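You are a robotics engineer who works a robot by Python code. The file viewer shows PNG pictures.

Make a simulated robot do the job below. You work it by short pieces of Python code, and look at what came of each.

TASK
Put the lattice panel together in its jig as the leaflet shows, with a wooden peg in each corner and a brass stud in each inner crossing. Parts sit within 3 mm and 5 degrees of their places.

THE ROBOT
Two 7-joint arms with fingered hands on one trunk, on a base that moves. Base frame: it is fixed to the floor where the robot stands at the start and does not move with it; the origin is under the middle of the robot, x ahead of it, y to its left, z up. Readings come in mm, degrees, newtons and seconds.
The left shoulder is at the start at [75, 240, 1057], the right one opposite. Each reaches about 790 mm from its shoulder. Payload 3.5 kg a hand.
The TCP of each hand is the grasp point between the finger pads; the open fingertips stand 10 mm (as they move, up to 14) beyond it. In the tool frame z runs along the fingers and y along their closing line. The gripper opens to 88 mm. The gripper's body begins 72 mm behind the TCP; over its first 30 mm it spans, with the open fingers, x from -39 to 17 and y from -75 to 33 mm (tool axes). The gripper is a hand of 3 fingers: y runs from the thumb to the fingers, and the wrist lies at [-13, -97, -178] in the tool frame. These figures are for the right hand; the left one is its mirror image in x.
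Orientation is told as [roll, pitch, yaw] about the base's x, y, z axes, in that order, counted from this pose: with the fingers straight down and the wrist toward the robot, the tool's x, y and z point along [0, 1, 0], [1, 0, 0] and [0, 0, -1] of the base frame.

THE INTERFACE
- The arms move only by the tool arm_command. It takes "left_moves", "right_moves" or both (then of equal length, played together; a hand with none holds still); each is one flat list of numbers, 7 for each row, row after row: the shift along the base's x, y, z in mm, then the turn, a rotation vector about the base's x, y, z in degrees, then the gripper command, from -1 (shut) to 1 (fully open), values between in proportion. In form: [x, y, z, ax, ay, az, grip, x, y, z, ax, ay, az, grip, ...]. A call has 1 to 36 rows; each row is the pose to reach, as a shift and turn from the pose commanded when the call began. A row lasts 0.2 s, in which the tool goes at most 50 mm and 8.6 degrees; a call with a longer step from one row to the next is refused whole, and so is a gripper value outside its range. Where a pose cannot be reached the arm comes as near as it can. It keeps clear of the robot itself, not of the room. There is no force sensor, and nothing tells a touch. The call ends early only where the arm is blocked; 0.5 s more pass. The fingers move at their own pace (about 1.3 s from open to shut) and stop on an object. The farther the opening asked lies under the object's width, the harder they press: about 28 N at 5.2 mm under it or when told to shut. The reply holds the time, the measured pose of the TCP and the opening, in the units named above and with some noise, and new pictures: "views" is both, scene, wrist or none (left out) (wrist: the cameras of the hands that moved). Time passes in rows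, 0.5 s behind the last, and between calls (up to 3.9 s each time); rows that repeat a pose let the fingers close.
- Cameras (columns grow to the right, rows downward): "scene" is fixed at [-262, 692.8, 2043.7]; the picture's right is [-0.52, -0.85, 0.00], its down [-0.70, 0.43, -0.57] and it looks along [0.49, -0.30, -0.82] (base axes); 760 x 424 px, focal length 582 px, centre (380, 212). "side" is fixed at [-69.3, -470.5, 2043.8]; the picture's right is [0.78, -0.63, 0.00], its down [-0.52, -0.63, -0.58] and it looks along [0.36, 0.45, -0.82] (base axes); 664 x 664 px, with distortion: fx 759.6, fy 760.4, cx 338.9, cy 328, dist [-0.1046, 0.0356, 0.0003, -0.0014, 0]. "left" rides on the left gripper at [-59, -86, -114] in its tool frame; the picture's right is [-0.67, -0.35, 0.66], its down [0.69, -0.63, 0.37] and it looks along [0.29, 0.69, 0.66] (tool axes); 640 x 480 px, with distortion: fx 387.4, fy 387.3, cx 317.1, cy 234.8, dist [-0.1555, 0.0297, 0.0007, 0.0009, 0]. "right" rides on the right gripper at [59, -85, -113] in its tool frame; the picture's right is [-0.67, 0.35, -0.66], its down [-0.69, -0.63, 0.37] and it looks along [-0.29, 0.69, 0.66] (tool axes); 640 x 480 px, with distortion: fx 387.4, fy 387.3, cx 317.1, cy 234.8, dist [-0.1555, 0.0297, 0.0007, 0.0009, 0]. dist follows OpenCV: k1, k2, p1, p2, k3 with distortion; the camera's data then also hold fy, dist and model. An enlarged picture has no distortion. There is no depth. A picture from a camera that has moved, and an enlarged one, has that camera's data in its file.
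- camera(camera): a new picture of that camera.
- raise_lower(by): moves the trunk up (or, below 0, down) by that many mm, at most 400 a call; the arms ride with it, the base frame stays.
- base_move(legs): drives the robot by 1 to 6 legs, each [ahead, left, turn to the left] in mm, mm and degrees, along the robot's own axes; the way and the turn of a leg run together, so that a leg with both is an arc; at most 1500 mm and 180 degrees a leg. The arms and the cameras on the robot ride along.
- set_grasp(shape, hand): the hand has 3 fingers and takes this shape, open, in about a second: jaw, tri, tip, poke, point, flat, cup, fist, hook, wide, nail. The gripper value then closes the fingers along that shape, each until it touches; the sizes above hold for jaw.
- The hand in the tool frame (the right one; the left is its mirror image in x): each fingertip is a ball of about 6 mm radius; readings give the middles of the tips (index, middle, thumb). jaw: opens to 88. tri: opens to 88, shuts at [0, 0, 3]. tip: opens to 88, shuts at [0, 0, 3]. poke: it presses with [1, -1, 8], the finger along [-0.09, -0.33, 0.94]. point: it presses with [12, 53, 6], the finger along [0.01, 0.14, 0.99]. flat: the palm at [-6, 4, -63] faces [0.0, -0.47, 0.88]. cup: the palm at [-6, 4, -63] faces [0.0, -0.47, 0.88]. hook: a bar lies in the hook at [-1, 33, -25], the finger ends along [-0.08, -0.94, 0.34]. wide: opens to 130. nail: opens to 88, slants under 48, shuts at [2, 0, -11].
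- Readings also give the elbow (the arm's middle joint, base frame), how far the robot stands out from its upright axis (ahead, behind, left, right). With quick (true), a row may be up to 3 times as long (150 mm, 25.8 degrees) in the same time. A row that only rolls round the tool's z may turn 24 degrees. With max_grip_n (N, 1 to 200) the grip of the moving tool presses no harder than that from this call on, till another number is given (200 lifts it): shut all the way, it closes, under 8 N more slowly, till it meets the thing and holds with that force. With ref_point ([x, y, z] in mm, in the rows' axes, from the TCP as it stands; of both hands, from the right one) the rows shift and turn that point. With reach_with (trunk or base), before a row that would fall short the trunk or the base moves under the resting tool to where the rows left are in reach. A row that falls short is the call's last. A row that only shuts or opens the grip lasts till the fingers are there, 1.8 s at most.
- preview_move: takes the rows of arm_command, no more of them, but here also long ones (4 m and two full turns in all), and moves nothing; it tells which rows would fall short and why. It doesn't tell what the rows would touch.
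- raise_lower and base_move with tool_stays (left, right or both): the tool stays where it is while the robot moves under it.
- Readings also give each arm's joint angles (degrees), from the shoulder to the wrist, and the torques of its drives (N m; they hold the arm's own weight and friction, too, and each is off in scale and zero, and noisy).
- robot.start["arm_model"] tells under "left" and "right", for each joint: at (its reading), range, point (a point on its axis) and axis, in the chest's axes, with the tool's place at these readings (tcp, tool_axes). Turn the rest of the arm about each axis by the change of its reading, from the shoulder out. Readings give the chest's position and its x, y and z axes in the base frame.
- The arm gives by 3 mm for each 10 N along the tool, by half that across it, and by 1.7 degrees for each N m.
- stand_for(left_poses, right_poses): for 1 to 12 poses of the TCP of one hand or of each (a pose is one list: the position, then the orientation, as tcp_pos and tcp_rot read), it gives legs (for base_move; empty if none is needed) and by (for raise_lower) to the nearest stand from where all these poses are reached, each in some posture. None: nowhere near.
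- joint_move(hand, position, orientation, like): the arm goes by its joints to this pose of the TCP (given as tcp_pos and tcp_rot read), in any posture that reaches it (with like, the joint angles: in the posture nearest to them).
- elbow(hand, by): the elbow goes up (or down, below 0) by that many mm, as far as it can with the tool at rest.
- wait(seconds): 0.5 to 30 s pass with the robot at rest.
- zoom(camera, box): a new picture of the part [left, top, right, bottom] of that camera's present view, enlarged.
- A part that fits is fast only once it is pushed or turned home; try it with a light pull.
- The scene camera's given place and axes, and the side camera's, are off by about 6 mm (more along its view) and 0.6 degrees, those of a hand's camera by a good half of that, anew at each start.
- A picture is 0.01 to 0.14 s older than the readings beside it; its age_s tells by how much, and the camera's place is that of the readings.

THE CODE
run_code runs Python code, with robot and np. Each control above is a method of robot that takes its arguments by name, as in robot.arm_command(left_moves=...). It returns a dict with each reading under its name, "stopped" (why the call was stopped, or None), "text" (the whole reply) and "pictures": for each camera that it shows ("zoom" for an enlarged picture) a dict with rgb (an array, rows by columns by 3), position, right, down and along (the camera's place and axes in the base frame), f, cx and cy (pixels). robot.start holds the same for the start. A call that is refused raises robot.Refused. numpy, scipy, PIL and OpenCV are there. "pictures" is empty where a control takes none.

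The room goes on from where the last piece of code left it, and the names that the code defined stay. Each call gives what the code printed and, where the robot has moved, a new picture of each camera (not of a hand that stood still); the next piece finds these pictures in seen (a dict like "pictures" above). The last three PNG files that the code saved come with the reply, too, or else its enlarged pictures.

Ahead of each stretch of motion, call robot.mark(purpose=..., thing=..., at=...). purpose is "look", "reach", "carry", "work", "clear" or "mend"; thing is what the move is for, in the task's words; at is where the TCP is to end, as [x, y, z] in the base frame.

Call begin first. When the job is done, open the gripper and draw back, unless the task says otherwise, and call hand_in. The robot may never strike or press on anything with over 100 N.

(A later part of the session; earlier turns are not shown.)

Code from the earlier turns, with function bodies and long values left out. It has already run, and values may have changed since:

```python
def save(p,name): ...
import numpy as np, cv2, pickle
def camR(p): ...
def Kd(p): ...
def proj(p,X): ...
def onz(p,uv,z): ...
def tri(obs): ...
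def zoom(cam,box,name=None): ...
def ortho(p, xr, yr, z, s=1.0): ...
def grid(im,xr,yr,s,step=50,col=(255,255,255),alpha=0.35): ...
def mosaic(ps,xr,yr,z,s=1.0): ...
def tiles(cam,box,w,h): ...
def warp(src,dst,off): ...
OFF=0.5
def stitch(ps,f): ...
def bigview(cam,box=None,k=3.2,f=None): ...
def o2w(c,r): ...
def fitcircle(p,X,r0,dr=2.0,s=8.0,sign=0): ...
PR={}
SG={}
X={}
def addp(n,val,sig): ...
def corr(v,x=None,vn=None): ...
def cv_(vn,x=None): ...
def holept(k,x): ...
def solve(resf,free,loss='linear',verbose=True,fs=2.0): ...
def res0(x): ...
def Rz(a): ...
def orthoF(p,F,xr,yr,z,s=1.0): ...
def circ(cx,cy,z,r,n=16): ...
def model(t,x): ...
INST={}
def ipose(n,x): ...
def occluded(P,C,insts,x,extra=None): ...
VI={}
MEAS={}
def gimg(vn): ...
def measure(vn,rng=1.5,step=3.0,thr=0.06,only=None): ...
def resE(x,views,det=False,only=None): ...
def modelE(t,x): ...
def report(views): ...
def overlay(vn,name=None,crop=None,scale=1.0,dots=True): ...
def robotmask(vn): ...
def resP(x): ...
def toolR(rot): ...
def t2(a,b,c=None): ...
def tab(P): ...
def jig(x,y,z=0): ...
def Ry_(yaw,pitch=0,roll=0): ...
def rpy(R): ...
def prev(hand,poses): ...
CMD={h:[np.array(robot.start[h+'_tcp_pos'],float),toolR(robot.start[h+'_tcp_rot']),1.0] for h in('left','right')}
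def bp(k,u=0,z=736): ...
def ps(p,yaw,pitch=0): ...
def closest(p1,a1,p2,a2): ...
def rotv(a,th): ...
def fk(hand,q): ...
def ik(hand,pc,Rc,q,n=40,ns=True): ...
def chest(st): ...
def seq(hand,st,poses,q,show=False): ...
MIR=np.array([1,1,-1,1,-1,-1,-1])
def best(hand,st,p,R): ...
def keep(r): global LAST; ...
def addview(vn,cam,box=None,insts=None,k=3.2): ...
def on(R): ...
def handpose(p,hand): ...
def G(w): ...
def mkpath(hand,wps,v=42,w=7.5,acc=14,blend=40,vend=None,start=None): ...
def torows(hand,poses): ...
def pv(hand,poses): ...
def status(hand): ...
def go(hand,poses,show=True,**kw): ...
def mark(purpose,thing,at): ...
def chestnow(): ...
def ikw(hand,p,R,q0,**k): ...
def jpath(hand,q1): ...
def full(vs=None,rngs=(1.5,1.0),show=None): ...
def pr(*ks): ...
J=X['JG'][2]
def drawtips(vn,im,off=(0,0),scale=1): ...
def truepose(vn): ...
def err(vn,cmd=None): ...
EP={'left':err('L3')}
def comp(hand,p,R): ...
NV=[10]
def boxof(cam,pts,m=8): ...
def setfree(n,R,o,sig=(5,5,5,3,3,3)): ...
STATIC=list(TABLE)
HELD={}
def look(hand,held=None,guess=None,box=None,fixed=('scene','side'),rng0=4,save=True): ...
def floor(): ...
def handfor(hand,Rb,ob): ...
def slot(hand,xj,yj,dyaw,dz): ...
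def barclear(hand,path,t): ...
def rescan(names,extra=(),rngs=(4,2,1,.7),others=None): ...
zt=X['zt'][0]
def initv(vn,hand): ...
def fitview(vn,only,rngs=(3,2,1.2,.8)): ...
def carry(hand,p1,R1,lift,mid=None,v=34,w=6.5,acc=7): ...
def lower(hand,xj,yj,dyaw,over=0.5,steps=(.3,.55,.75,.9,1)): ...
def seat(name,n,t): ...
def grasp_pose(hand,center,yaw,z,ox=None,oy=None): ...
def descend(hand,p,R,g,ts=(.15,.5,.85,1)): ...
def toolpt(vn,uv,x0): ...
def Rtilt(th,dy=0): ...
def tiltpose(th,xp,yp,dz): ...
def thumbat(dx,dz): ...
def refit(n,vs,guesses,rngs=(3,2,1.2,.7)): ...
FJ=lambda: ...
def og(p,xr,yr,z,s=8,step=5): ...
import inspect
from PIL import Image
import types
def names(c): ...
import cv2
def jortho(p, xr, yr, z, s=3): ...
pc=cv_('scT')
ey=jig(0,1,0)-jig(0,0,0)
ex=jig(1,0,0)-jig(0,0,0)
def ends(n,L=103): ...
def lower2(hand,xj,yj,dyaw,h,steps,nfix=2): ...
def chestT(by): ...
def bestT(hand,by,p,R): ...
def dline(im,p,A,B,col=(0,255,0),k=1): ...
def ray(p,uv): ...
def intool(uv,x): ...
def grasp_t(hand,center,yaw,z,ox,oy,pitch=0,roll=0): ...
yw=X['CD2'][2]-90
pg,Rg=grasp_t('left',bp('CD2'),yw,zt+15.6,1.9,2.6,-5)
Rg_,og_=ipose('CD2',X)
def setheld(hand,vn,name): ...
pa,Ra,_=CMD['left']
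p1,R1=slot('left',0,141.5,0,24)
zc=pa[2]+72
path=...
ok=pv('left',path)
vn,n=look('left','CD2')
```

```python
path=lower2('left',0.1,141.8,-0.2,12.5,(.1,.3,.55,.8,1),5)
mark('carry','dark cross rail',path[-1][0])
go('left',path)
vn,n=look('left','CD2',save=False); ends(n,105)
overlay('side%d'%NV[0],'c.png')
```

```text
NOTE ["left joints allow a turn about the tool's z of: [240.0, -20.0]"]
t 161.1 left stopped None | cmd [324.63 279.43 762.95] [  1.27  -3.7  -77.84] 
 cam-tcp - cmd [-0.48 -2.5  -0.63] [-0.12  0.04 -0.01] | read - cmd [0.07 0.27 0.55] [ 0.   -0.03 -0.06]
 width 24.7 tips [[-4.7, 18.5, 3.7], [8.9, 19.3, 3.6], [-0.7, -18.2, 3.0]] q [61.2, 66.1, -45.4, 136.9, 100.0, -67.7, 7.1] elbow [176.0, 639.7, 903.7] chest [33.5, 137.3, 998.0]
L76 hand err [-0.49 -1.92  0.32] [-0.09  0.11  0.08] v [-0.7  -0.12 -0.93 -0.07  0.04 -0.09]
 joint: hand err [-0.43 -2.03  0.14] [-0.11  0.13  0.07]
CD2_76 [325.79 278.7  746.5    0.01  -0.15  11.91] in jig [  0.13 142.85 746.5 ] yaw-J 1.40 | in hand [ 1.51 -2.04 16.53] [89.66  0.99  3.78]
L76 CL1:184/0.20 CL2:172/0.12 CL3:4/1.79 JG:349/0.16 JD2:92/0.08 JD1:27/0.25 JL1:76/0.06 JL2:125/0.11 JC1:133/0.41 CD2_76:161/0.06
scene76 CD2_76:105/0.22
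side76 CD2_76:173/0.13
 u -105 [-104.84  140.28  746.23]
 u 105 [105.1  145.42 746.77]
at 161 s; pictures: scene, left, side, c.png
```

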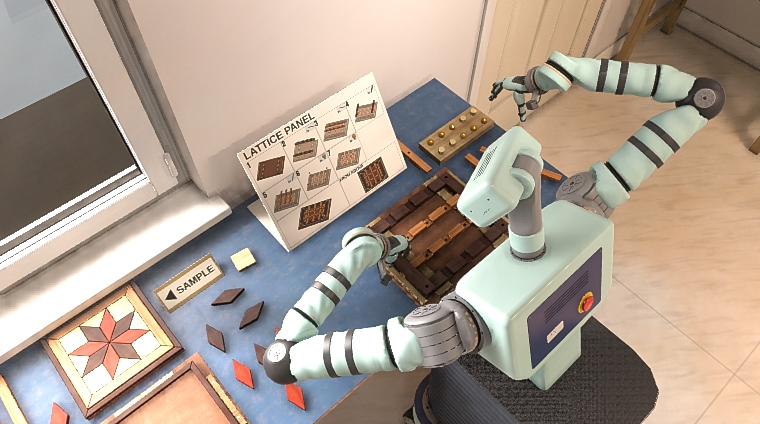

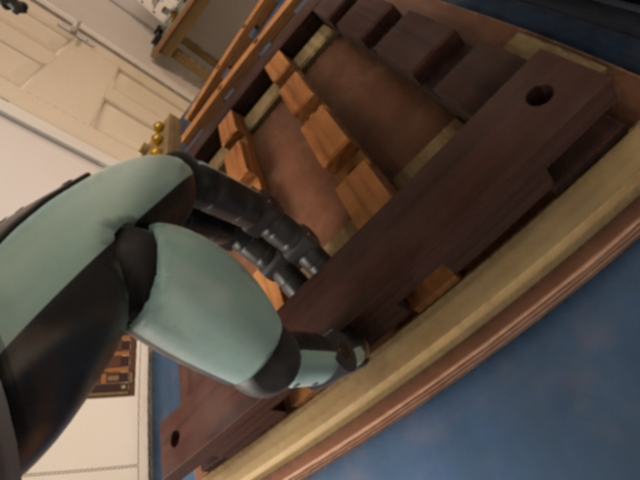

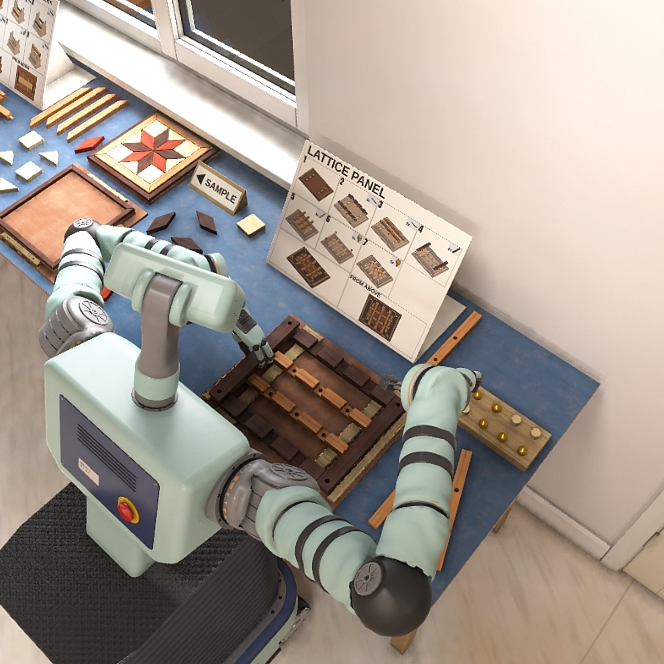

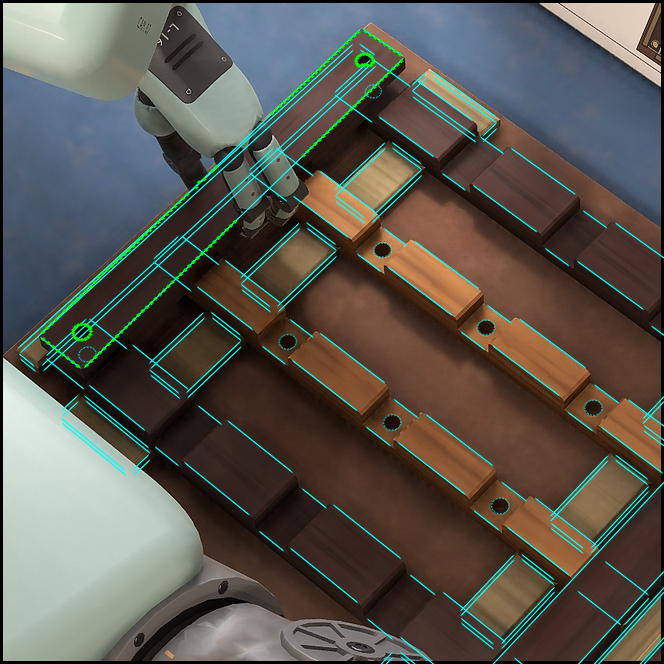

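```python
path=[slot('left',0.1,y,a,h)+(-1,) for y,a,h in[(142.8,1.1,11),(142.7,.9,8.8),(142.4,.7,7.5),(141.3,.6,7.2),(140.1,.5,6.8)]]
mark('carry','dark cross rail',path[-1][0])
go('left',path)
vn,n=look('left','CD2',save=False); ends(n,105)
overlay('side%d'%NV[0],'c.png')
```

```text
NOTE ["left joints allow a turn about the tool's z of: [240.0, -20.0]"]
t 162.4 left stopped None | cmd [325.12 276.75 757.36] [  1.12  -3.7  -78.73] 
 cam-tcp - cmd [-0.65 -1.   -0.24] [ 0.07 -0.04  0.27] | read - cmd [ 0.38 -0.05 -0.56] [-0.06 -0.2   0.34]
 width 24.7 tips [[-4.7, 18.5, 3.7], [8.9, 19.3, 3.6], [0.6, -20.3, 3.0]] q [60.9, 65.2, -46.2, 136.3, 99.3, -67.8, 6.5] elbow [176.7, 635.9, 896.9] chest [33.5, 137.3, 998.0]
L77 hand err [-0.49 -1.6   0.41] [ 0.11 -0.02  0.44] v [-0.62 -0.97  0.13 -0.14 -0.03 -0.09]
 joint: hand err [-0.41 -1.69  0.29] [ 0.09 -0.02  0.42]
CD2_77 [326.51 276.41 741.07   0.01  -0.83  10.79] in jig [  0.41 140.46 741.07] yaw-J 0.28 | in hand [ 1.7  -2.   16.52] [89.05  0.38  3.61]
L77 CL1:182/0.16 CL2:171/0.11 CL3:4/1.32 JG:344/0.15 JD2:90/0.11 JD1:27/0.22 JL1:78/0.08 JL2:124/0.16 JC1:122/0.46 CD2_77:160/0.06
scene77 CD2_77:106/0.24
side77 CD2_77:171/0.12
 u -105 [-104.57  139.95  739.55]
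 u 105 [105.4  140.98 742.59]
at 162 s; pictures: scene, left, side, c.png
```

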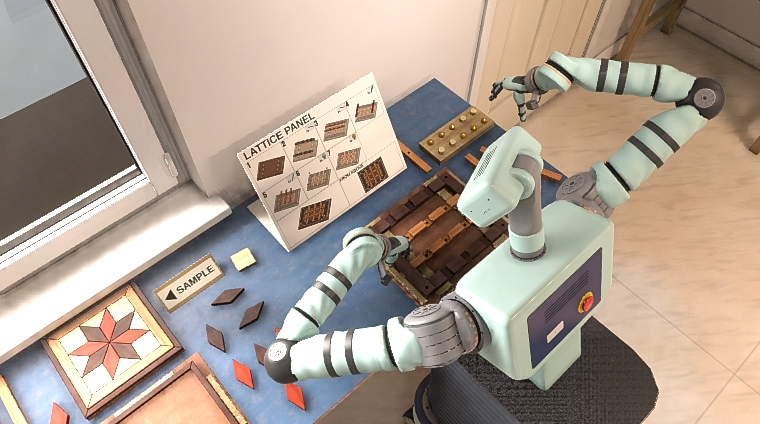

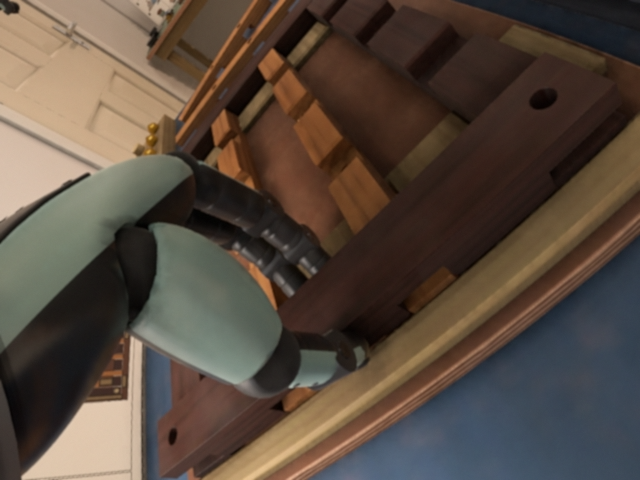

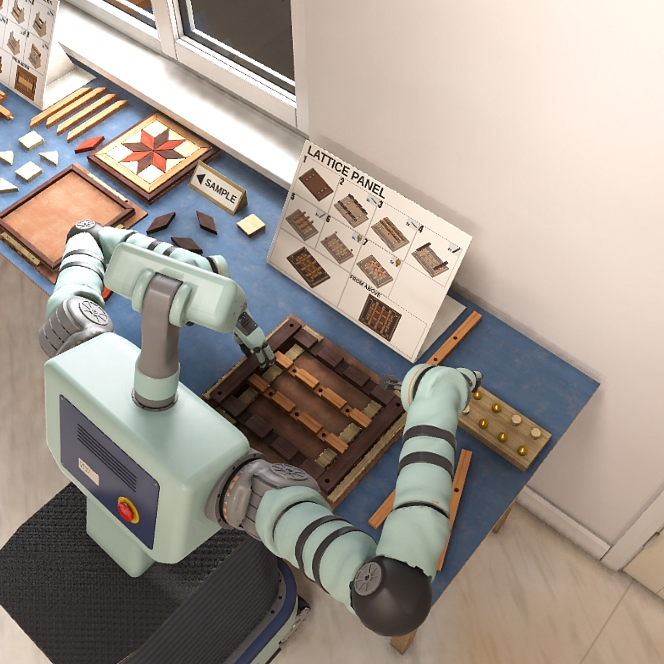

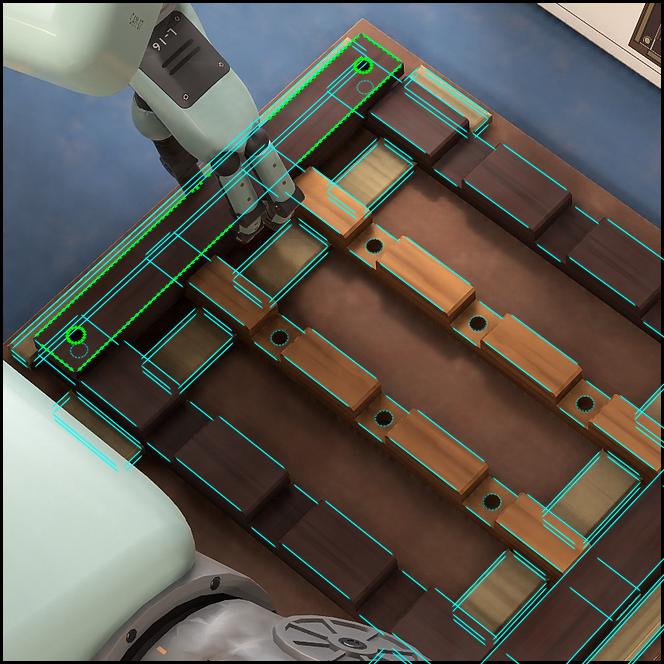

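```python
path=lower2('left',0.2,139.9,0,-1.3,(.25,.6,.85,1),2)
mark('carry','dark cross rail',path[-1][0])
go('left',path)
vn,n=look('left','CD2',save=False); ends(n,105)
overlay('side%d'%NV[0],'c.png')
```

```text
NOTE ["left joints allow a turn about the tool's z of: [240.0, -30.0]"]
t 163.3 left stopped None | cmd [325.25 276.21 749.11] [  0.29  -3.7  -78.96] 
 cam-tcp - cmd [ 0.95 -1.27  1.72] [ 0.09 -0.21 -0.  ] | read - cmd [0.95 1.49 2.29] [ 0.02 -0.11  0.27]
 width 24.5 tips [[-4.7, 18.5, 3.7], [8.9, 19.3, 3.6], [-0.5, -19.3, 3.4]] q [60.5, 64.7, -46.6, 135.1, 100.0, -67.6, 4.8] elbow [177.3, 636.5, 897.7] chest [32.8, 137.9, 997.3]
L78 hand err [-0.14 -1.42  2.9 ] [ 0.07 -0.11  0.12] v [-0.16 -1.32 -1.06 -0.05  0.01 -0.15]
 joint: hand err [-0.08 -1.48  2.78] [ 0.05 -0.11  0.11]
CD2_78 [326.55 275.92 735.3   -0.11   0.52  10.47] in jig [  0.37 139.97 735.3 ] yaw-J -0.03 | in hand [ 1.47 -1.96 16.51] [89.36  0.96  3.56]
L78 CL1:182/0.13 CL2:172/0.12 CL3:5/0.97 JG:325/0.13 JD2:94/0.16 JD1:27/0.08 JL1:67/0.14 JL2:124/0.12 JC1:115/0.49 CD2_78:163/0.07
scene78 CD2_78:117/0.23
side78 CD2_78:172/0.09
 u -105 [-104.62  140.04  736.25]
 u 105 [105.37 139.91 734.35]
at 163 s; pictures: scene, left, side, c.png
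```

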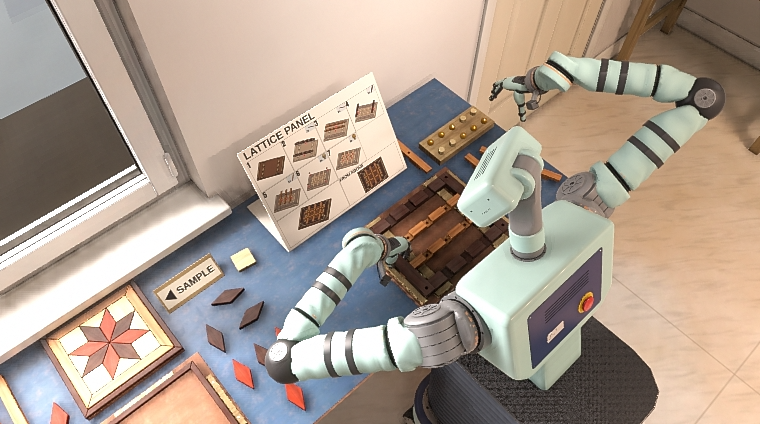

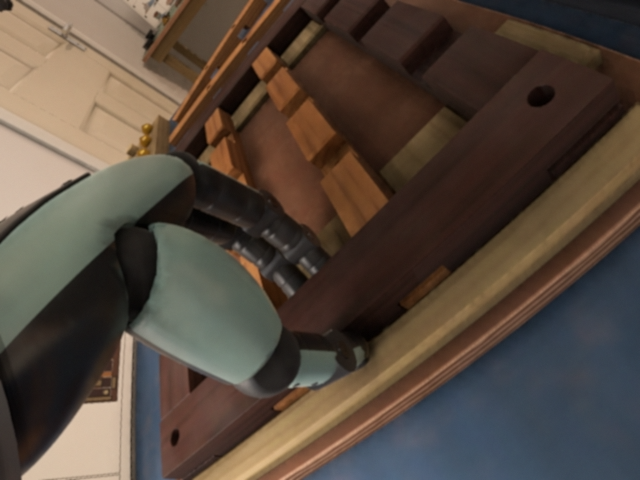

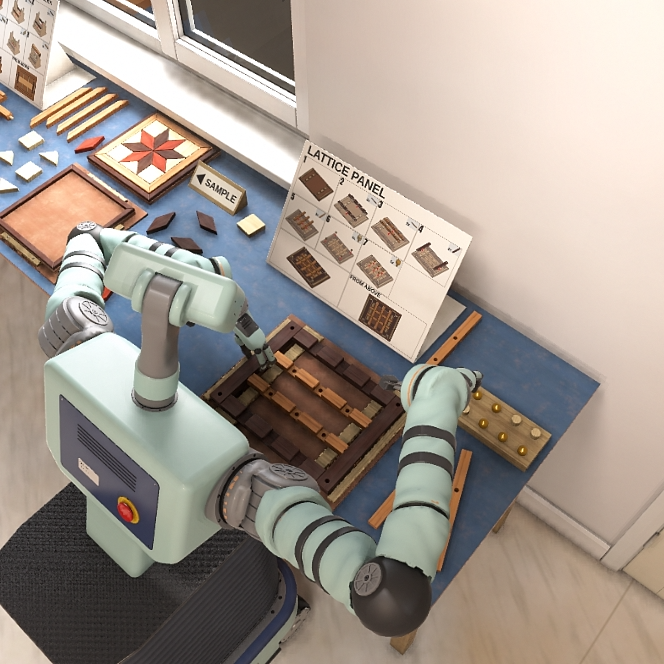

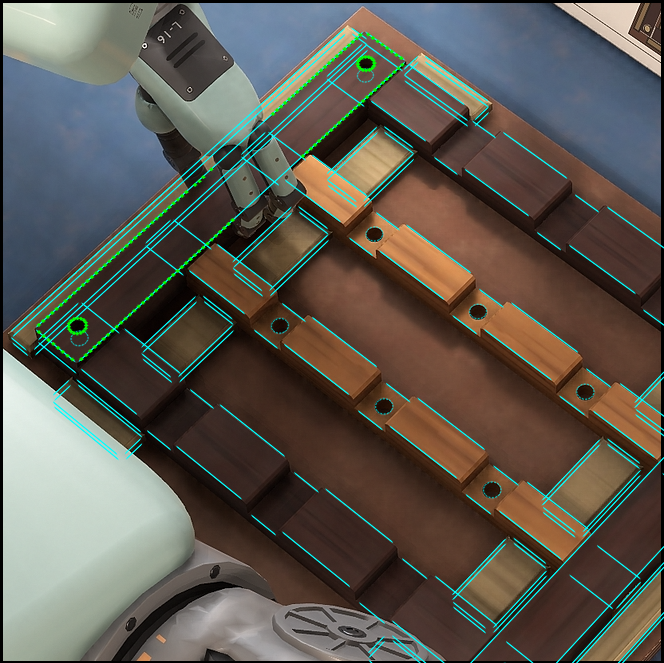

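```python
pa,Ra,_=CMD['left']
pk=jig(10,320,835); Rk=Ry_(J-90)
mark('clear','dark cross rail',pk)
go('left',[(pa+[0,0,2],Ra,-1),(pa+[0,0,2],Ra,G(42))],show=False)
HELD.pop('left',None)
seat('JC2','CD2_78','CD')
pathA=[(pa+[0,0,10],Ra,G(42))]
pathB=mkpath('left',[(pa+[0,0,60],Ra,G(42),30),(pk,Rk,G(42))],start=(pa+[0,0,10],Ra,G(42)),v=44)
ok=pv('left',pathA+pathB); print(ok,len(pathB))
go('left',pathA+pathB)
vs=rescan(['JC1','JC2'])
vn,n=look('left')
def zfit(name,t,vs):
    n=t+'z_'+name; Rb,ob=ipose(name,X); setfree(n,Rb,ob)
    return n
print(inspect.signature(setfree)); 
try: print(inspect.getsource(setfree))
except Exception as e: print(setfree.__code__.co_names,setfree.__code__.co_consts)
print(INST['CD2_78'],SG['CD2_78'])
overlay(vs[1],'c.png')
```

```text
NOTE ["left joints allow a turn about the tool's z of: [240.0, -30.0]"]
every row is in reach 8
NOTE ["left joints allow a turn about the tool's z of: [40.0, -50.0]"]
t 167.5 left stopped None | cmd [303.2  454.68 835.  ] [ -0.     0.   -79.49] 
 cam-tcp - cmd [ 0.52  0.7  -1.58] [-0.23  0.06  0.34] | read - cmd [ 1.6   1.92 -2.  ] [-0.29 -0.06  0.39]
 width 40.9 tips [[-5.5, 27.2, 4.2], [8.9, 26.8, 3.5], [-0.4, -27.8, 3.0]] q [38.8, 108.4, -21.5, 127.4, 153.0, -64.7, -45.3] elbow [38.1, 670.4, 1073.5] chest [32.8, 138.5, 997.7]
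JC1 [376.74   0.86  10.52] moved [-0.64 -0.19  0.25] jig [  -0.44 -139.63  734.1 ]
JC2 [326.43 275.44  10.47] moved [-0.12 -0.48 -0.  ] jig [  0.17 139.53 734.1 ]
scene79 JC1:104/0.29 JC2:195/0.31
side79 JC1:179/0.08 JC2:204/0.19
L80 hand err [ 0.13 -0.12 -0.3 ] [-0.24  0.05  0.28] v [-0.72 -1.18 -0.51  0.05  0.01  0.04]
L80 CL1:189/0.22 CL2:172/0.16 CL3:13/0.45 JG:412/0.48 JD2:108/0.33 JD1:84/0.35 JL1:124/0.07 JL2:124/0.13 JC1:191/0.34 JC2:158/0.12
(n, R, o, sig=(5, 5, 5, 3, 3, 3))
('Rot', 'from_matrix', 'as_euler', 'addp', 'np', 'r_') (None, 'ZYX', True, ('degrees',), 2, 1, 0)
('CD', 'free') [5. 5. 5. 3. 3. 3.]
at 167 s; pictures: scene, left, side, a.png, c.png
```

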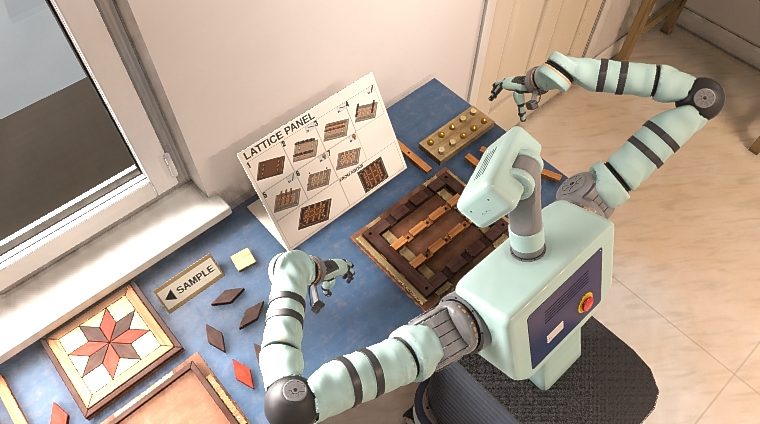

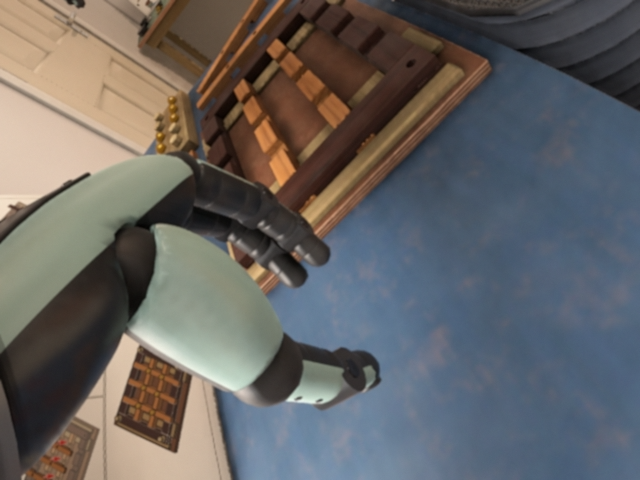

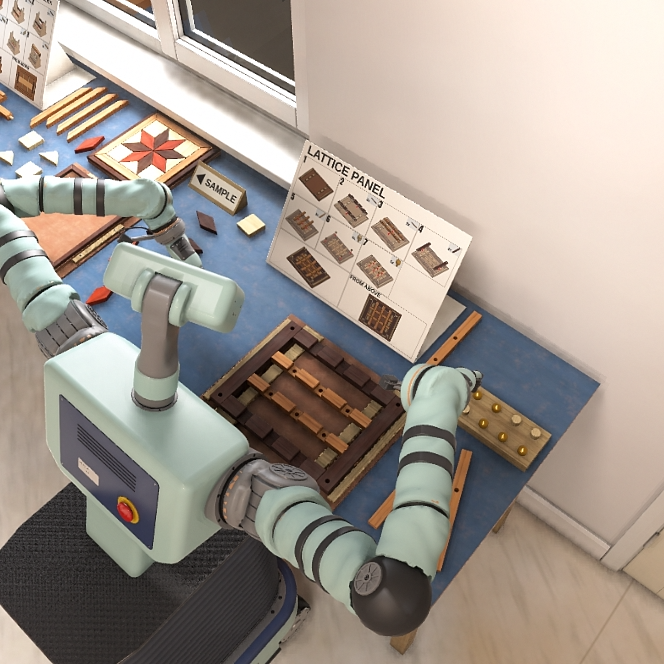

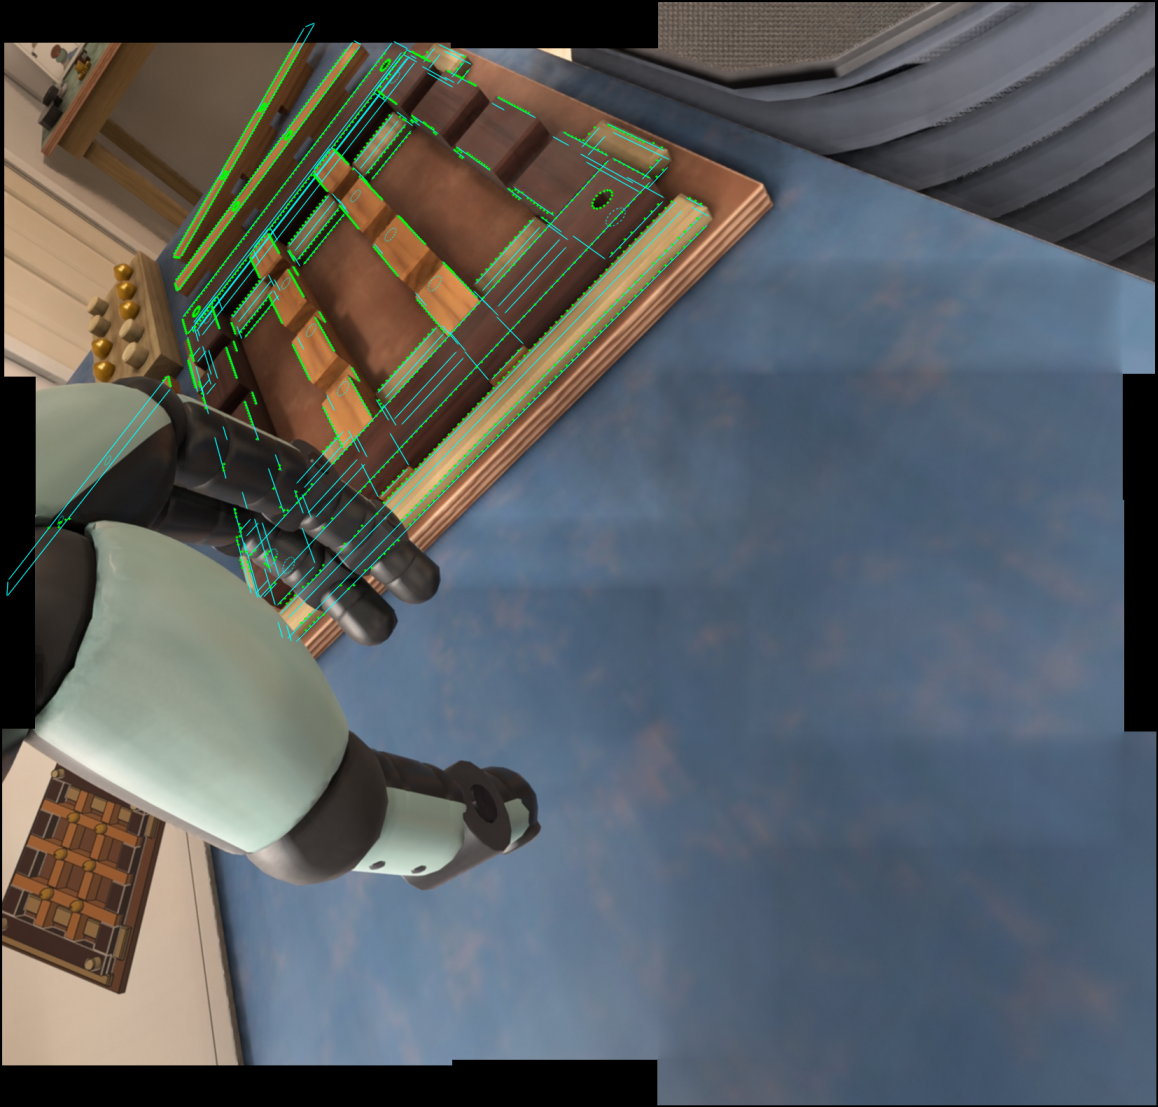

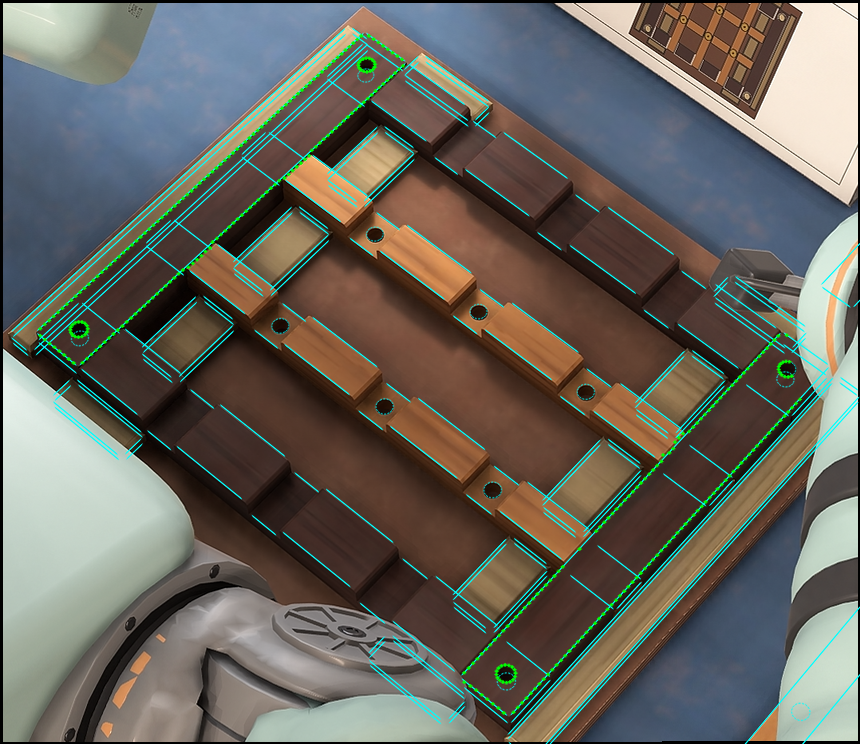

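```python
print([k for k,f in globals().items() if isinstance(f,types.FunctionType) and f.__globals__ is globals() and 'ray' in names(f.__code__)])
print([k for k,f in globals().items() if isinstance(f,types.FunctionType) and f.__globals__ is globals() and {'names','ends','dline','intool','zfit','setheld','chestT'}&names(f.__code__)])
m=MEAS['L80']['JC2']; print({k:np.shape(v) for k,v in m.items()})
print(model('CL',X)[2],model('JG',X)[2], model('CL',X)[0].shape, model('CL',X)[1])
```

```text
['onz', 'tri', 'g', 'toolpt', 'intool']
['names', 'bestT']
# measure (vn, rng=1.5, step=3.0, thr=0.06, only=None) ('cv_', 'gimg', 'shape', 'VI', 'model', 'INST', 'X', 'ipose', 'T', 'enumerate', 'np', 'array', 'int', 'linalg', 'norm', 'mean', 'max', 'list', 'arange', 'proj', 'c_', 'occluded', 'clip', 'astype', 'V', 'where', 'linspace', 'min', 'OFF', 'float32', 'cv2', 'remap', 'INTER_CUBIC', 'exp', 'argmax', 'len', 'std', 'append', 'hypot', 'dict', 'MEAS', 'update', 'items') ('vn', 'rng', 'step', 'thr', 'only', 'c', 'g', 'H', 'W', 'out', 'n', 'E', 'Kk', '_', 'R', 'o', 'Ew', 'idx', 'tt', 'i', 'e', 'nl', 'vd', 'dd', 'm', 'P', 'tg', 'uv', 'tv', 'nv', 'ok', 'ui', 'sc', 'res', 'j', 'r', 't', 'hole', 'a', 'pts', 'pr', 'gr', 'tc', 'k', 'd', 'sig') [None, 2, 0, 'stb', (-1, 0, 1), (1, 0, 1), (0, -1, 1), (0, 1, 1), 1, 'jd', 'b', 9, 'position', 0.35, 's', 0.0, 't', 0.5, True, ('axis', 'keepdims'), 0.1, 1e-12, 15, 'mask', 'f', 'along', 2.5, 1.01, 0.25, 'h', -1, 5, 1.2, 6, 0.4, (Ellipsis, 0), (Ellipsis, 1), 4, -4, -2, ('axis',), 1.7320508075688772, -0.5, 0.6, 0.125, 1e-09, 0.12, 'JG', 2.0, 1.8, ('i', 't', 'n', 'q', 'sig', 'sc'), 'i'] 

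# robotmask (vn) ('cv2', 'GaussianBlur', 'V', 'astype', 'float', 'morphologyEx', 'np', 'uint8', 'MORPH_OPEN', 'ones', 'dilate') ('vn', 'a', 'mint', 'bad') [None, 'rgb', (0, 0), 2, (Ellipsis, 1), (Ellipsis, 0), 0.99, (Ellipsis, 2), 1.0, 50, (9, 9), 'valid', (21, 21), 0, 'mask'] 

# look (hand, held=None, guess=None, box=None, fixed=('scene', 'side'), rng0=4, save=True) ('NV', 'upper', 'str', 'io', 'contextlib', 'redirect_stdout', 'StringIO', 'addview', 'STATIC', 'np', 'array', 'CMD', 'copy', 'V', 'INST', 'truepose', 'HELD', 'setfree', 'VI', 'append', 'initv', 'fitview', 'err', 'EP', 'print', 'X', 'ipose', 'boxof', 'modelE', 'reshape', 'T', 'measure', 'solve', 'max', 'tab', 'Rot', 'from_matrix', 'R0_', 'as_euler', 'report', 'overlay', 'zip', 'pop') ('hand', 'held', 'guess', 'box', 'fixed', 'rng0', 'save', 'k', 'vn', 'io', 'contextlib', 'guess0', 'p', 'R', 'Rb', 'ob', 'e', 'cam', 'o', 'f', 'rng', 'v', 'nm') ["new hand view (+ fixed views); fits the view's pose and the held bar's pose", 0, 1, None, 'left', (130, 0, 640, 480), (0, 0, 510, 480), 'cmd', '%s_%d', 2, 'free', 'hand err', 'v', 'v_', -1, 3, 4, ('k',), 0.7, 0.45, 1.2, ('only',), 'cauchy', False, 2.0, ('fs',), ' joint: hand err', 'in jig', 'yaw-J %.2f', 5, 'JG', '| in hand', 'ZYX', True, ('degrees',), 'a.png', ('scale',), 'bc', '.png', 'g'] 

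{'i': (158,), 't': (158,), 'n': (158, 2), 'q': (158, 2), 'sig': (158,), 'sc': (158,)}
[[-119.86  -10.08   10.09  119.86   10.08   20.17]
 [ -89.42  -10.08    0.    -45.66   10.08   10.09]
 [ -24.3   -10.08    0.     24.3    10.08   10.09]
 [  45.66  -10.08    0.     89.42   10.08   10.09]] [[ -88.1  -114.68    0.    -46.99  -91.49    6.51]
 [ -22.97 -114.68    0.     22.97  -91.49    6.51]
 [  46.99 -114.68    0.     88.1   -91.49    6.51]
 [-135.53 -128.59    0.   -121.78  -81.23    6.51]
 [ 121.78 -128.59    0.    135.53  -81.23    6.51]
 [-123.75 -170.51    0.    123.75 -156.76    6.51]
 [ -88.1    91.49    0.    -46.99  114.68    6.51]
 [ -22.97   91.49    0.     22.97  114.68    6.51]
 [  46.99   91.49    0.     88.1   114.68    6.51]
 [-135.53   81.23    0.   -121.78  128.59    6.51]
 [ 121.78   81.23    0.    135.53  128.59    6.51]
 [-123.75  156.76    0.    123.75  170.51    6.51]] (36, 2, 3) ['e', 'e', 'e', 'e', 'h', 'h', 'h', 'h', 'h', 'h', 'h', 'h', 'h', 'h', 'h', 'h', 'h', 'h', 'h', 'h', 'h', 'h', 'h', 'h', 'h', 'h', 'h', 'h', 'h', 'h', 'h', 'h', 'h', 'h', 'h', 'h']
at 167 s; pictures: none, as the robot has not moved
```

```python
def ray(p,uv):
    uv=np.asarray(uv,float).reshape(-1,2); K,d=Kd(p)
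    xy=cv2.undistortPoints(uv[:,None,:],np.array(K,float),np.array(d,float))[:,0]
    v=np.c_[xy,np.ones(len(xy))]@camR(p); return v/np.linalg.norm(v,axis=1,keepdims=True)
print(OFF, np.abs(onz(pc,proj(pc,jig(100,400,730)),730)-jig(100,400,730)).max())
EP['right']=(np.zeros(3),np.zeros(3))
vn,n=look('right'); vR=vn
print(X['v_'+vn],SG['cam_right'],SG['v_'+vn],PR['cam_right'])
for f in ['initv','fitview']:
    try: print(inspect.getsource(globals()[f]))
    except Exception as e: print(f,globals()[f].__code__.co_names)
for v in('R0','R0f','R1'): print(v,X.get('v_'+v),VI[v])
```

```text
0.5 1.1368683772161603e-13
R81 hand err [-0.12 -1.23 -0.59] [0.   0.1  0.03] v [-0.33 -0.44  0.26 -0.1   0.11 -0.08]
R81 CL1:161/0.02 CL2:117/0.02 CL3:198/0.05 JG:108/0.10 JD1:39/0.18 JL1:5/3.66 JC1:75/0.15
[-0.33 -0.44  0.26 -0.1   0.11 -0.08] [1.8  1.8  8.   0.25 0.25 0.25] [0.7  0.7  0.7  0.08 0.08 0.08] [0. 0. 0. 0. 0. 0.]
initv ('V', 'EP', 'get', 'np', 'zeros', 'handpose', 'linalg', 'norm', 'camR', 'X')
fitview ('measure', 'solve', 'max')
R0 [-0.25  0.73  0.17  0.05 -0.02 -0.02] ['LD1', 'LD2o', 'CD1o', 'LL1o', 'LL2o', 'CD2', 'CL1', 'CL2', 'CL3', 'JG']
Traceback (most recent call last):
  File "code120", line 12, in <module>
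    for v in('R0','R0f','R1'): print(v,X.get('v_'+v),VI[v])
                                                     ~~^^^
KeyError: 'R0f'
at 167 s; pictures: a.png
```

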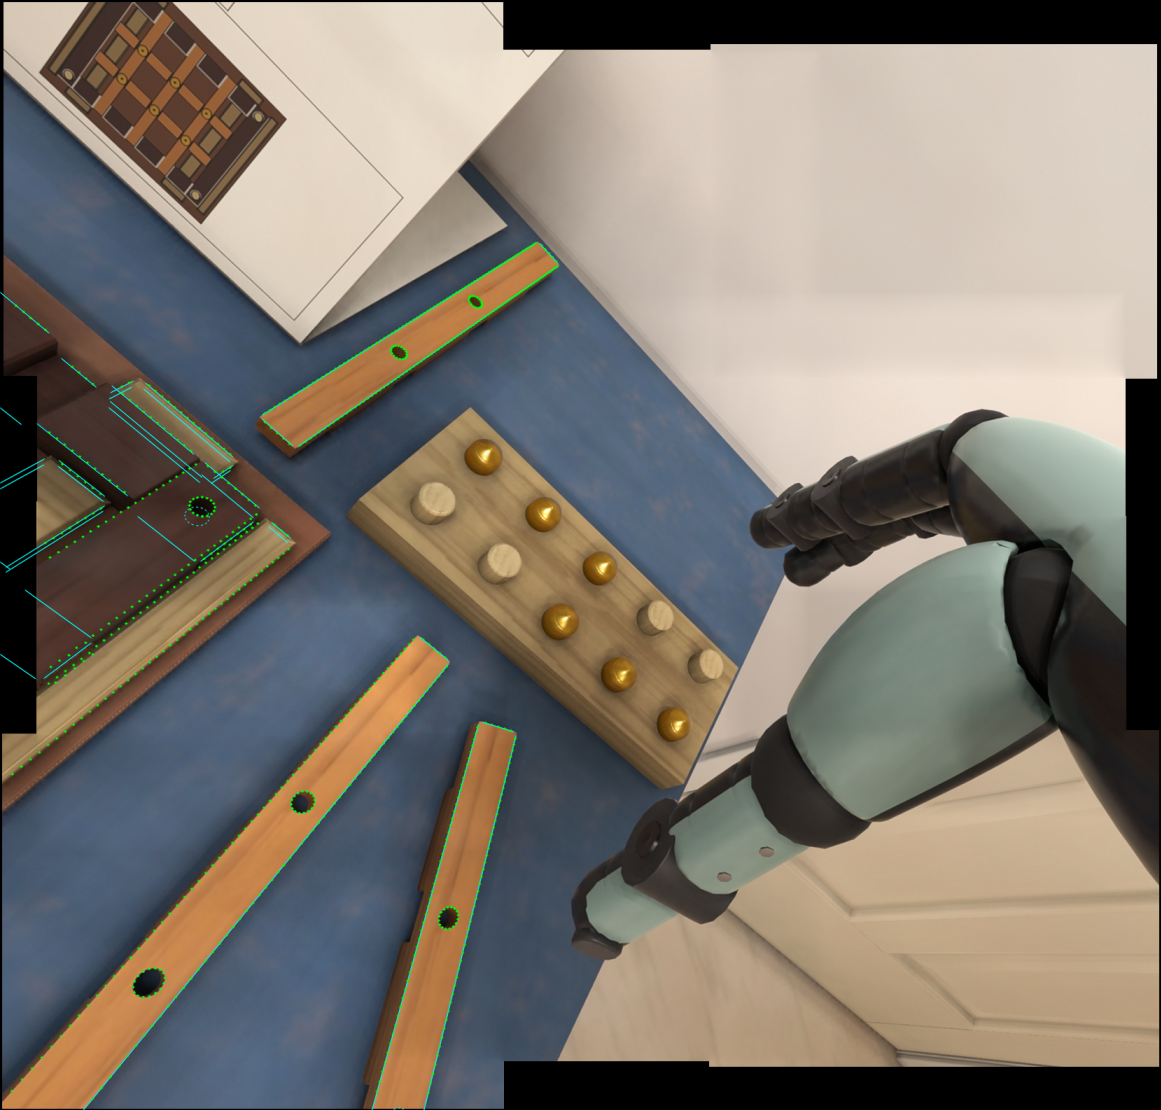

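```python
print(MIR)
vs=rescan(['CL1','CL2','CL3'])
yw3=X['CL3'][2]+90
ppre=jig(215,-200,870); Rpre=Ry_(yw3-10,-8)
pgr=bp('CL3',0,zt+13.5); Rgr=Ry_(yw3,-10)
for nm,(p,R) in dict(pre=(ppre,Rpre),grasp=(pgr,Rgr)).items():
    for q0 in (MIR*np.array([55,46,-47,102,103,-76,-16]),np.array(LAST['right_joint angles'])):
        q,e,el=ikw('right',p,R,q0); print(nm,q.round(),round(e,1),tab(el).round())
path=mkpath('right',[(ppre,Rpre,G(30),40),(pgr+[0,0,40]-20*ey,Rgr,G(30),10),(pgr,Rgr,G(30))])
print(len(path),pv('right',path))
q,e,el=ikw('right',ppre,Rpre,MIR*np.array([55,46,-47,102,103,-76,-16])); jpath('right',q)
print(tri([(cv_(vR),(300,343))]+[(cv_(vR),(300,343))][:0]) if 0 else tab(onz(cv_(vR),[(300/0.7,343/0.7),(507/0.7,226/0.7)],zt)[0]),tab(onz(cv_(vR),[(507/0.7,226/0.7)],zt)))
for uv in[(360,500),(470,408),(665,787)]: print(tab(onz(cv_(vR),[np.array(uv)/0.7],741)))
Image.fromarray(jortho(cv_(vR),(100,430),(-430,-60),741,3)).save('o.png')
```

```text
[ 1  1 -1  1 -1 -1 -1]
CL1 [ 404.79 -106.95   11.3 ] moved [-0.02 -0.03  0.01] jig [   7.49 -250.75  721.54]
CL2 [ 420.41 -197.1    32.33] moved [ 0.01 -0.02 -0.01] jig [   6.41 -342.23  721.54]
CL3 [649.71  61.62  10.37] moved [0.12 0.   0.  ] jig [ 279.04 -129.65  721.54]
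scene82 CL1:30/0.06 CL2:46/0.07 CL3:112/0.07
side82 CL1:33/0.05 CL2:107/0.02 CL3:147/0.05
pre [  71.   66.  -25.   81. -100.  100.   96.] 0.0 [ -55. -399.  941.]
pre [  85.   66.  -44.   65.  -91.   97. -172.] 581.3 [ -28. -378.  980.]
grasp [  79.   44.  -40.   48. -101.   96.   71.] 0.0 [   8. -300.  902.]
grasp [  92.   34.  -56.   12.  -88.  105. -172.] 797.8 [  40. -230.  940.]
18 right hand would fall short: row 5, 6, 7, 8, 9, 10, 11, 12, 13, 14, 15, 16, 17, 18 (row 5: joint 7 at its end (1 is at the shoulder); short by 18.0 mm and 8.0 degrees; another posture of the arm reaches the last pose; with reach_with the robot looks for a place from which the rows are in reach)
0.0 tcp [ 451. -120.  977.] [-0. -0. 11.] elbow [ 128. -322. 1177.] wrist [ 357. -150. 1155.]
0.12 tcp [ 483. -100.  990.] [ 24.   7. -15.] elbow [ 162. -339. 1151.] wrist [ 388. -161. 1159.]
0.25 tcp [ 521.  -88. 1002.] [ 42.  27. -37.] elbow [ 196. -348. 1122.] wrist [ 420. -171. 1157.]
0.38 tcp [ 560.  -86. 1006.] [ 47.  53. -61.] elbow [ 230. -351. 1092.] wrist [ 453. -179. 1150.]
0.5 tcp [595. -90. 994.] [   7.   73. -125.] elbow [ 264. -347. 1061.] wrist [ 487. -184. 1138.]
0.62 tcp [618. -90. 967.] [-47.  56. 158.] elbow [ 295. -336. 1029.] wrist [ 521. -183. 1119.]
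0.75 tcp [625. -80. 930.] [-45.  29. 133.] elbow [ 324. -318.  999.] wrist [ 554. -176. 1095.]
0.88 tcp [617. -56. 895.] [-28.   5. 114.] elbow [ 349. -294.  969.] wrist [ 585. -162. 1066.]
1.0 tcp [600. -19. 870.] [-0. -8. 90.] elbow [ 371. -264.  941.] wrist [ 613. -140. 1033.]
[218.41 -94.19 721.54] [410.07 -95.09 721.54]
[ 161.41 -175.24  741.  ]
[ 251.21 -174.85  741.  ]
[ 152.33 -396.25  741.  ]
at 167 s; pictures: scene, side, o.png
```

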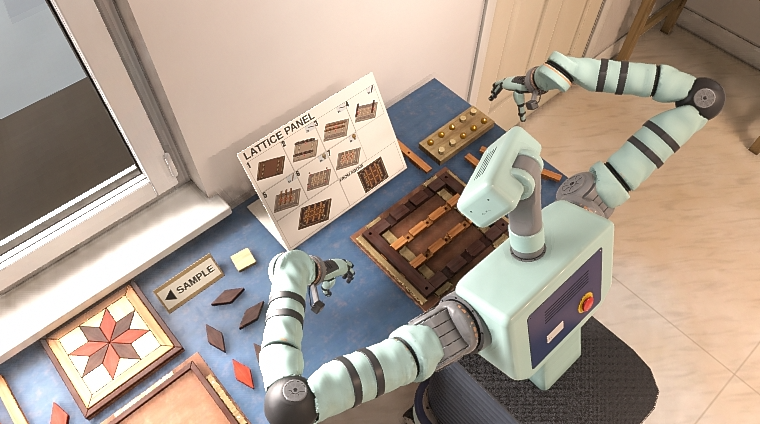

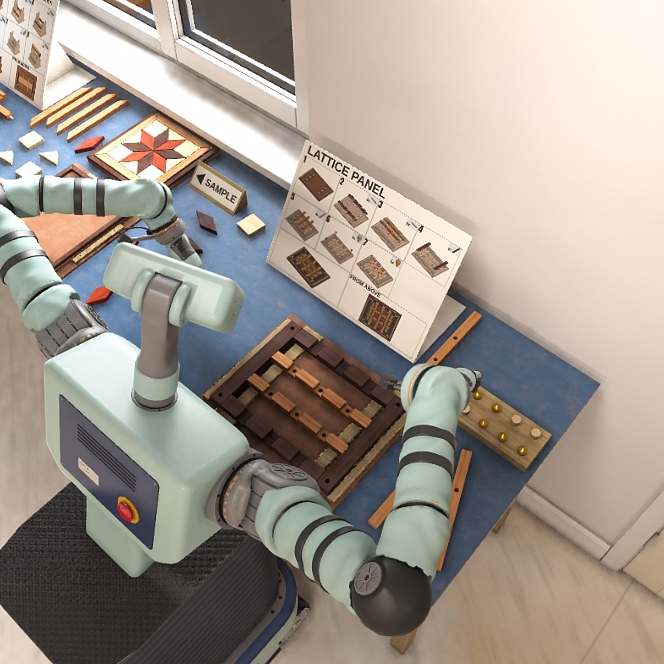

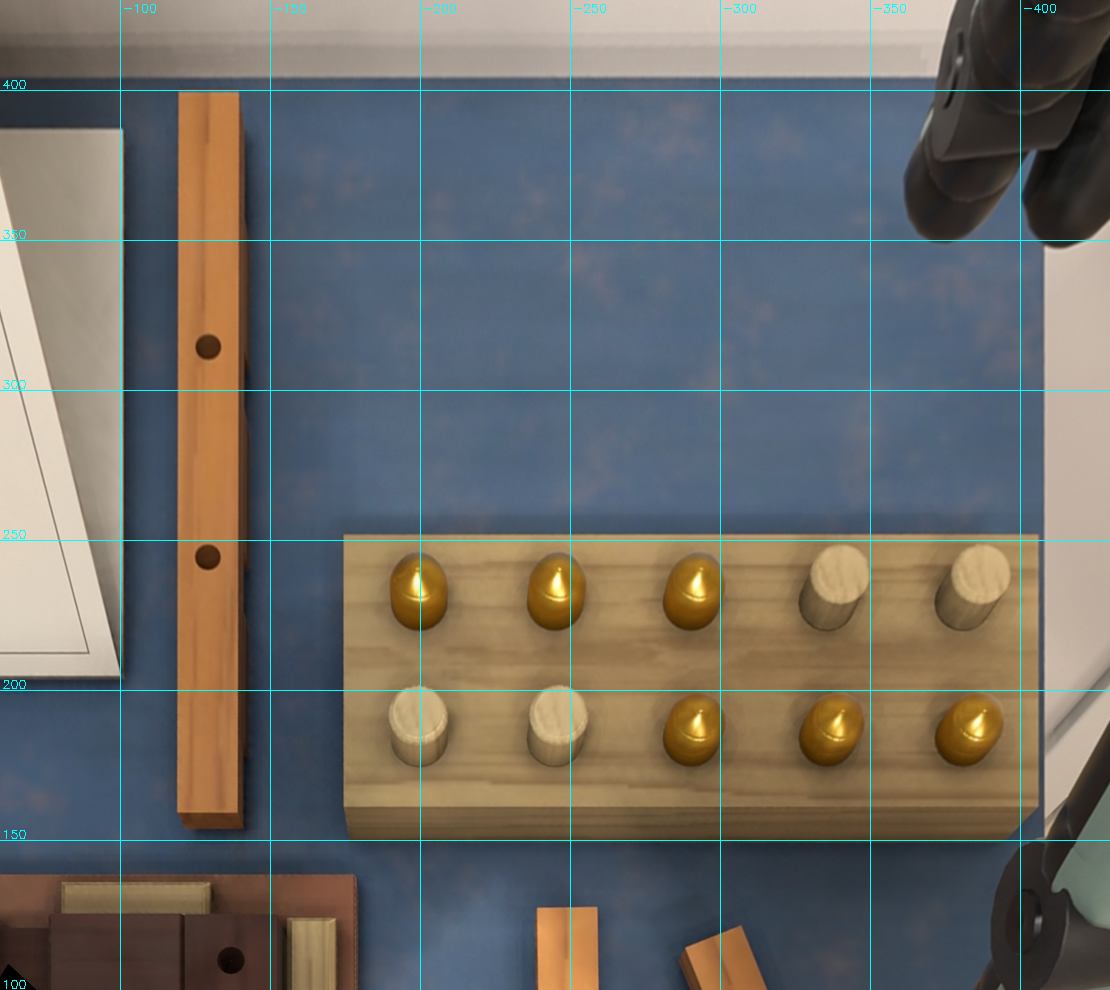

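```python
ppre=jig(255,-205,850); Rpre=Ry_(yw3,-10)
q,e,el=ikw('right',ppre,Rpre,np.array([71,66,-25,81,-100,100,96.])); print(q.round(),e)
c_,Rc_=chestnow(); q0=np.array(LAST['right_joint angles'])
HP=np.array([[0,62,0],[0,-57,0],[59,-85,-113],[75,-100,-130],[-39,33,-90],[17,33,-90]])
for t in np.linspace(0,1,11):
    p,R,pts,_=fk('right',q0+(q-q0)*t); W=(HP@R.T+p)@Rc_.T+c_; Wj=np.array([tab(w) for w in W]); print(round(t,1),'xmax',Wj[:,0].max().round(),'ymax',Wj[:,1].max().round(),'zmin',Wj[:,2].min().round())
mark('reach','light cross bar',ppre)
r=robot.joint_move(hand='right',position=list(map(float,ppre)),orientation=list(map(float,rpy(Rpre))),like=list(map(float,q))); keep(r)
CMD['right']=[ppre.copy(),Rpre.copy(),1.0]
status('right')
vn,n=look('right')
```

```text
[ 86.  62. -49.  57. -88. 104.  71.] 3.5391876182905753e-13
0.0 xmax 112.0 ymax -197.0 zmin 977.0
0.1 xmax 140.0 ymax -217.0 zmin 986.0
0.2 xmax 163.0 ymax -241.0 zmin 982.0
0.3 xmax 181.0 ymax -247.0 zmin 967.0
0.4 xmax 195.0 ymax -268.0 zmin 947.0
0.5 xmax 235.0 ymax -294.0 zmin 924.0
0.6 xmax 272.0 ymax -290.0 zmin 904.0
0.7 xmax 292.0 ymax -260.0 zmin 888.0
0.8 xmax 294.0 ymax -224.0 zmin 877.0
0.9 xmax 279.0 ymax -185.0 zmin 865.0
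1.0 xmax 294.0 ymax -144.0 zmin 840.0
t 171.5 right stopped None | cmd [639.81 -16.85 850.  ] [ -0.   -10.   100.37] 
 cam-tcp - cmd [ 2.19  1.75 -0.01] [-0.06 -0.04  0.2 ] | read - cmd [ 1.09  0.35 -0.1 ] [ 0.02 -0.1   0.11]
 width 87.5 tips [[5.1, 49.3, 1.6], [-8.7, 50.1, 3.7], [-0.4, -49.6, 0.7]] q [85.5, 62.7, -48.1, 58.4, -88.1, 104.1, 71.8] elbow [398.1, -226.4, 976.1] chest [34.3, 139.2, 999.4]
R83 hand err [-1.66  0.55  0.02] [ 0.14 -0.05  0.06] v [-3.31 -2.46 -1.56  0.01  0.22  0.09]
R83 CL3:160/0.12 JG:221/0.22 JD1:134/0.45 JL1:129/0.18 JC1:69/0.29 JC2:108/0.07
at 172 s; pictures: scene, right, side, a.png
```

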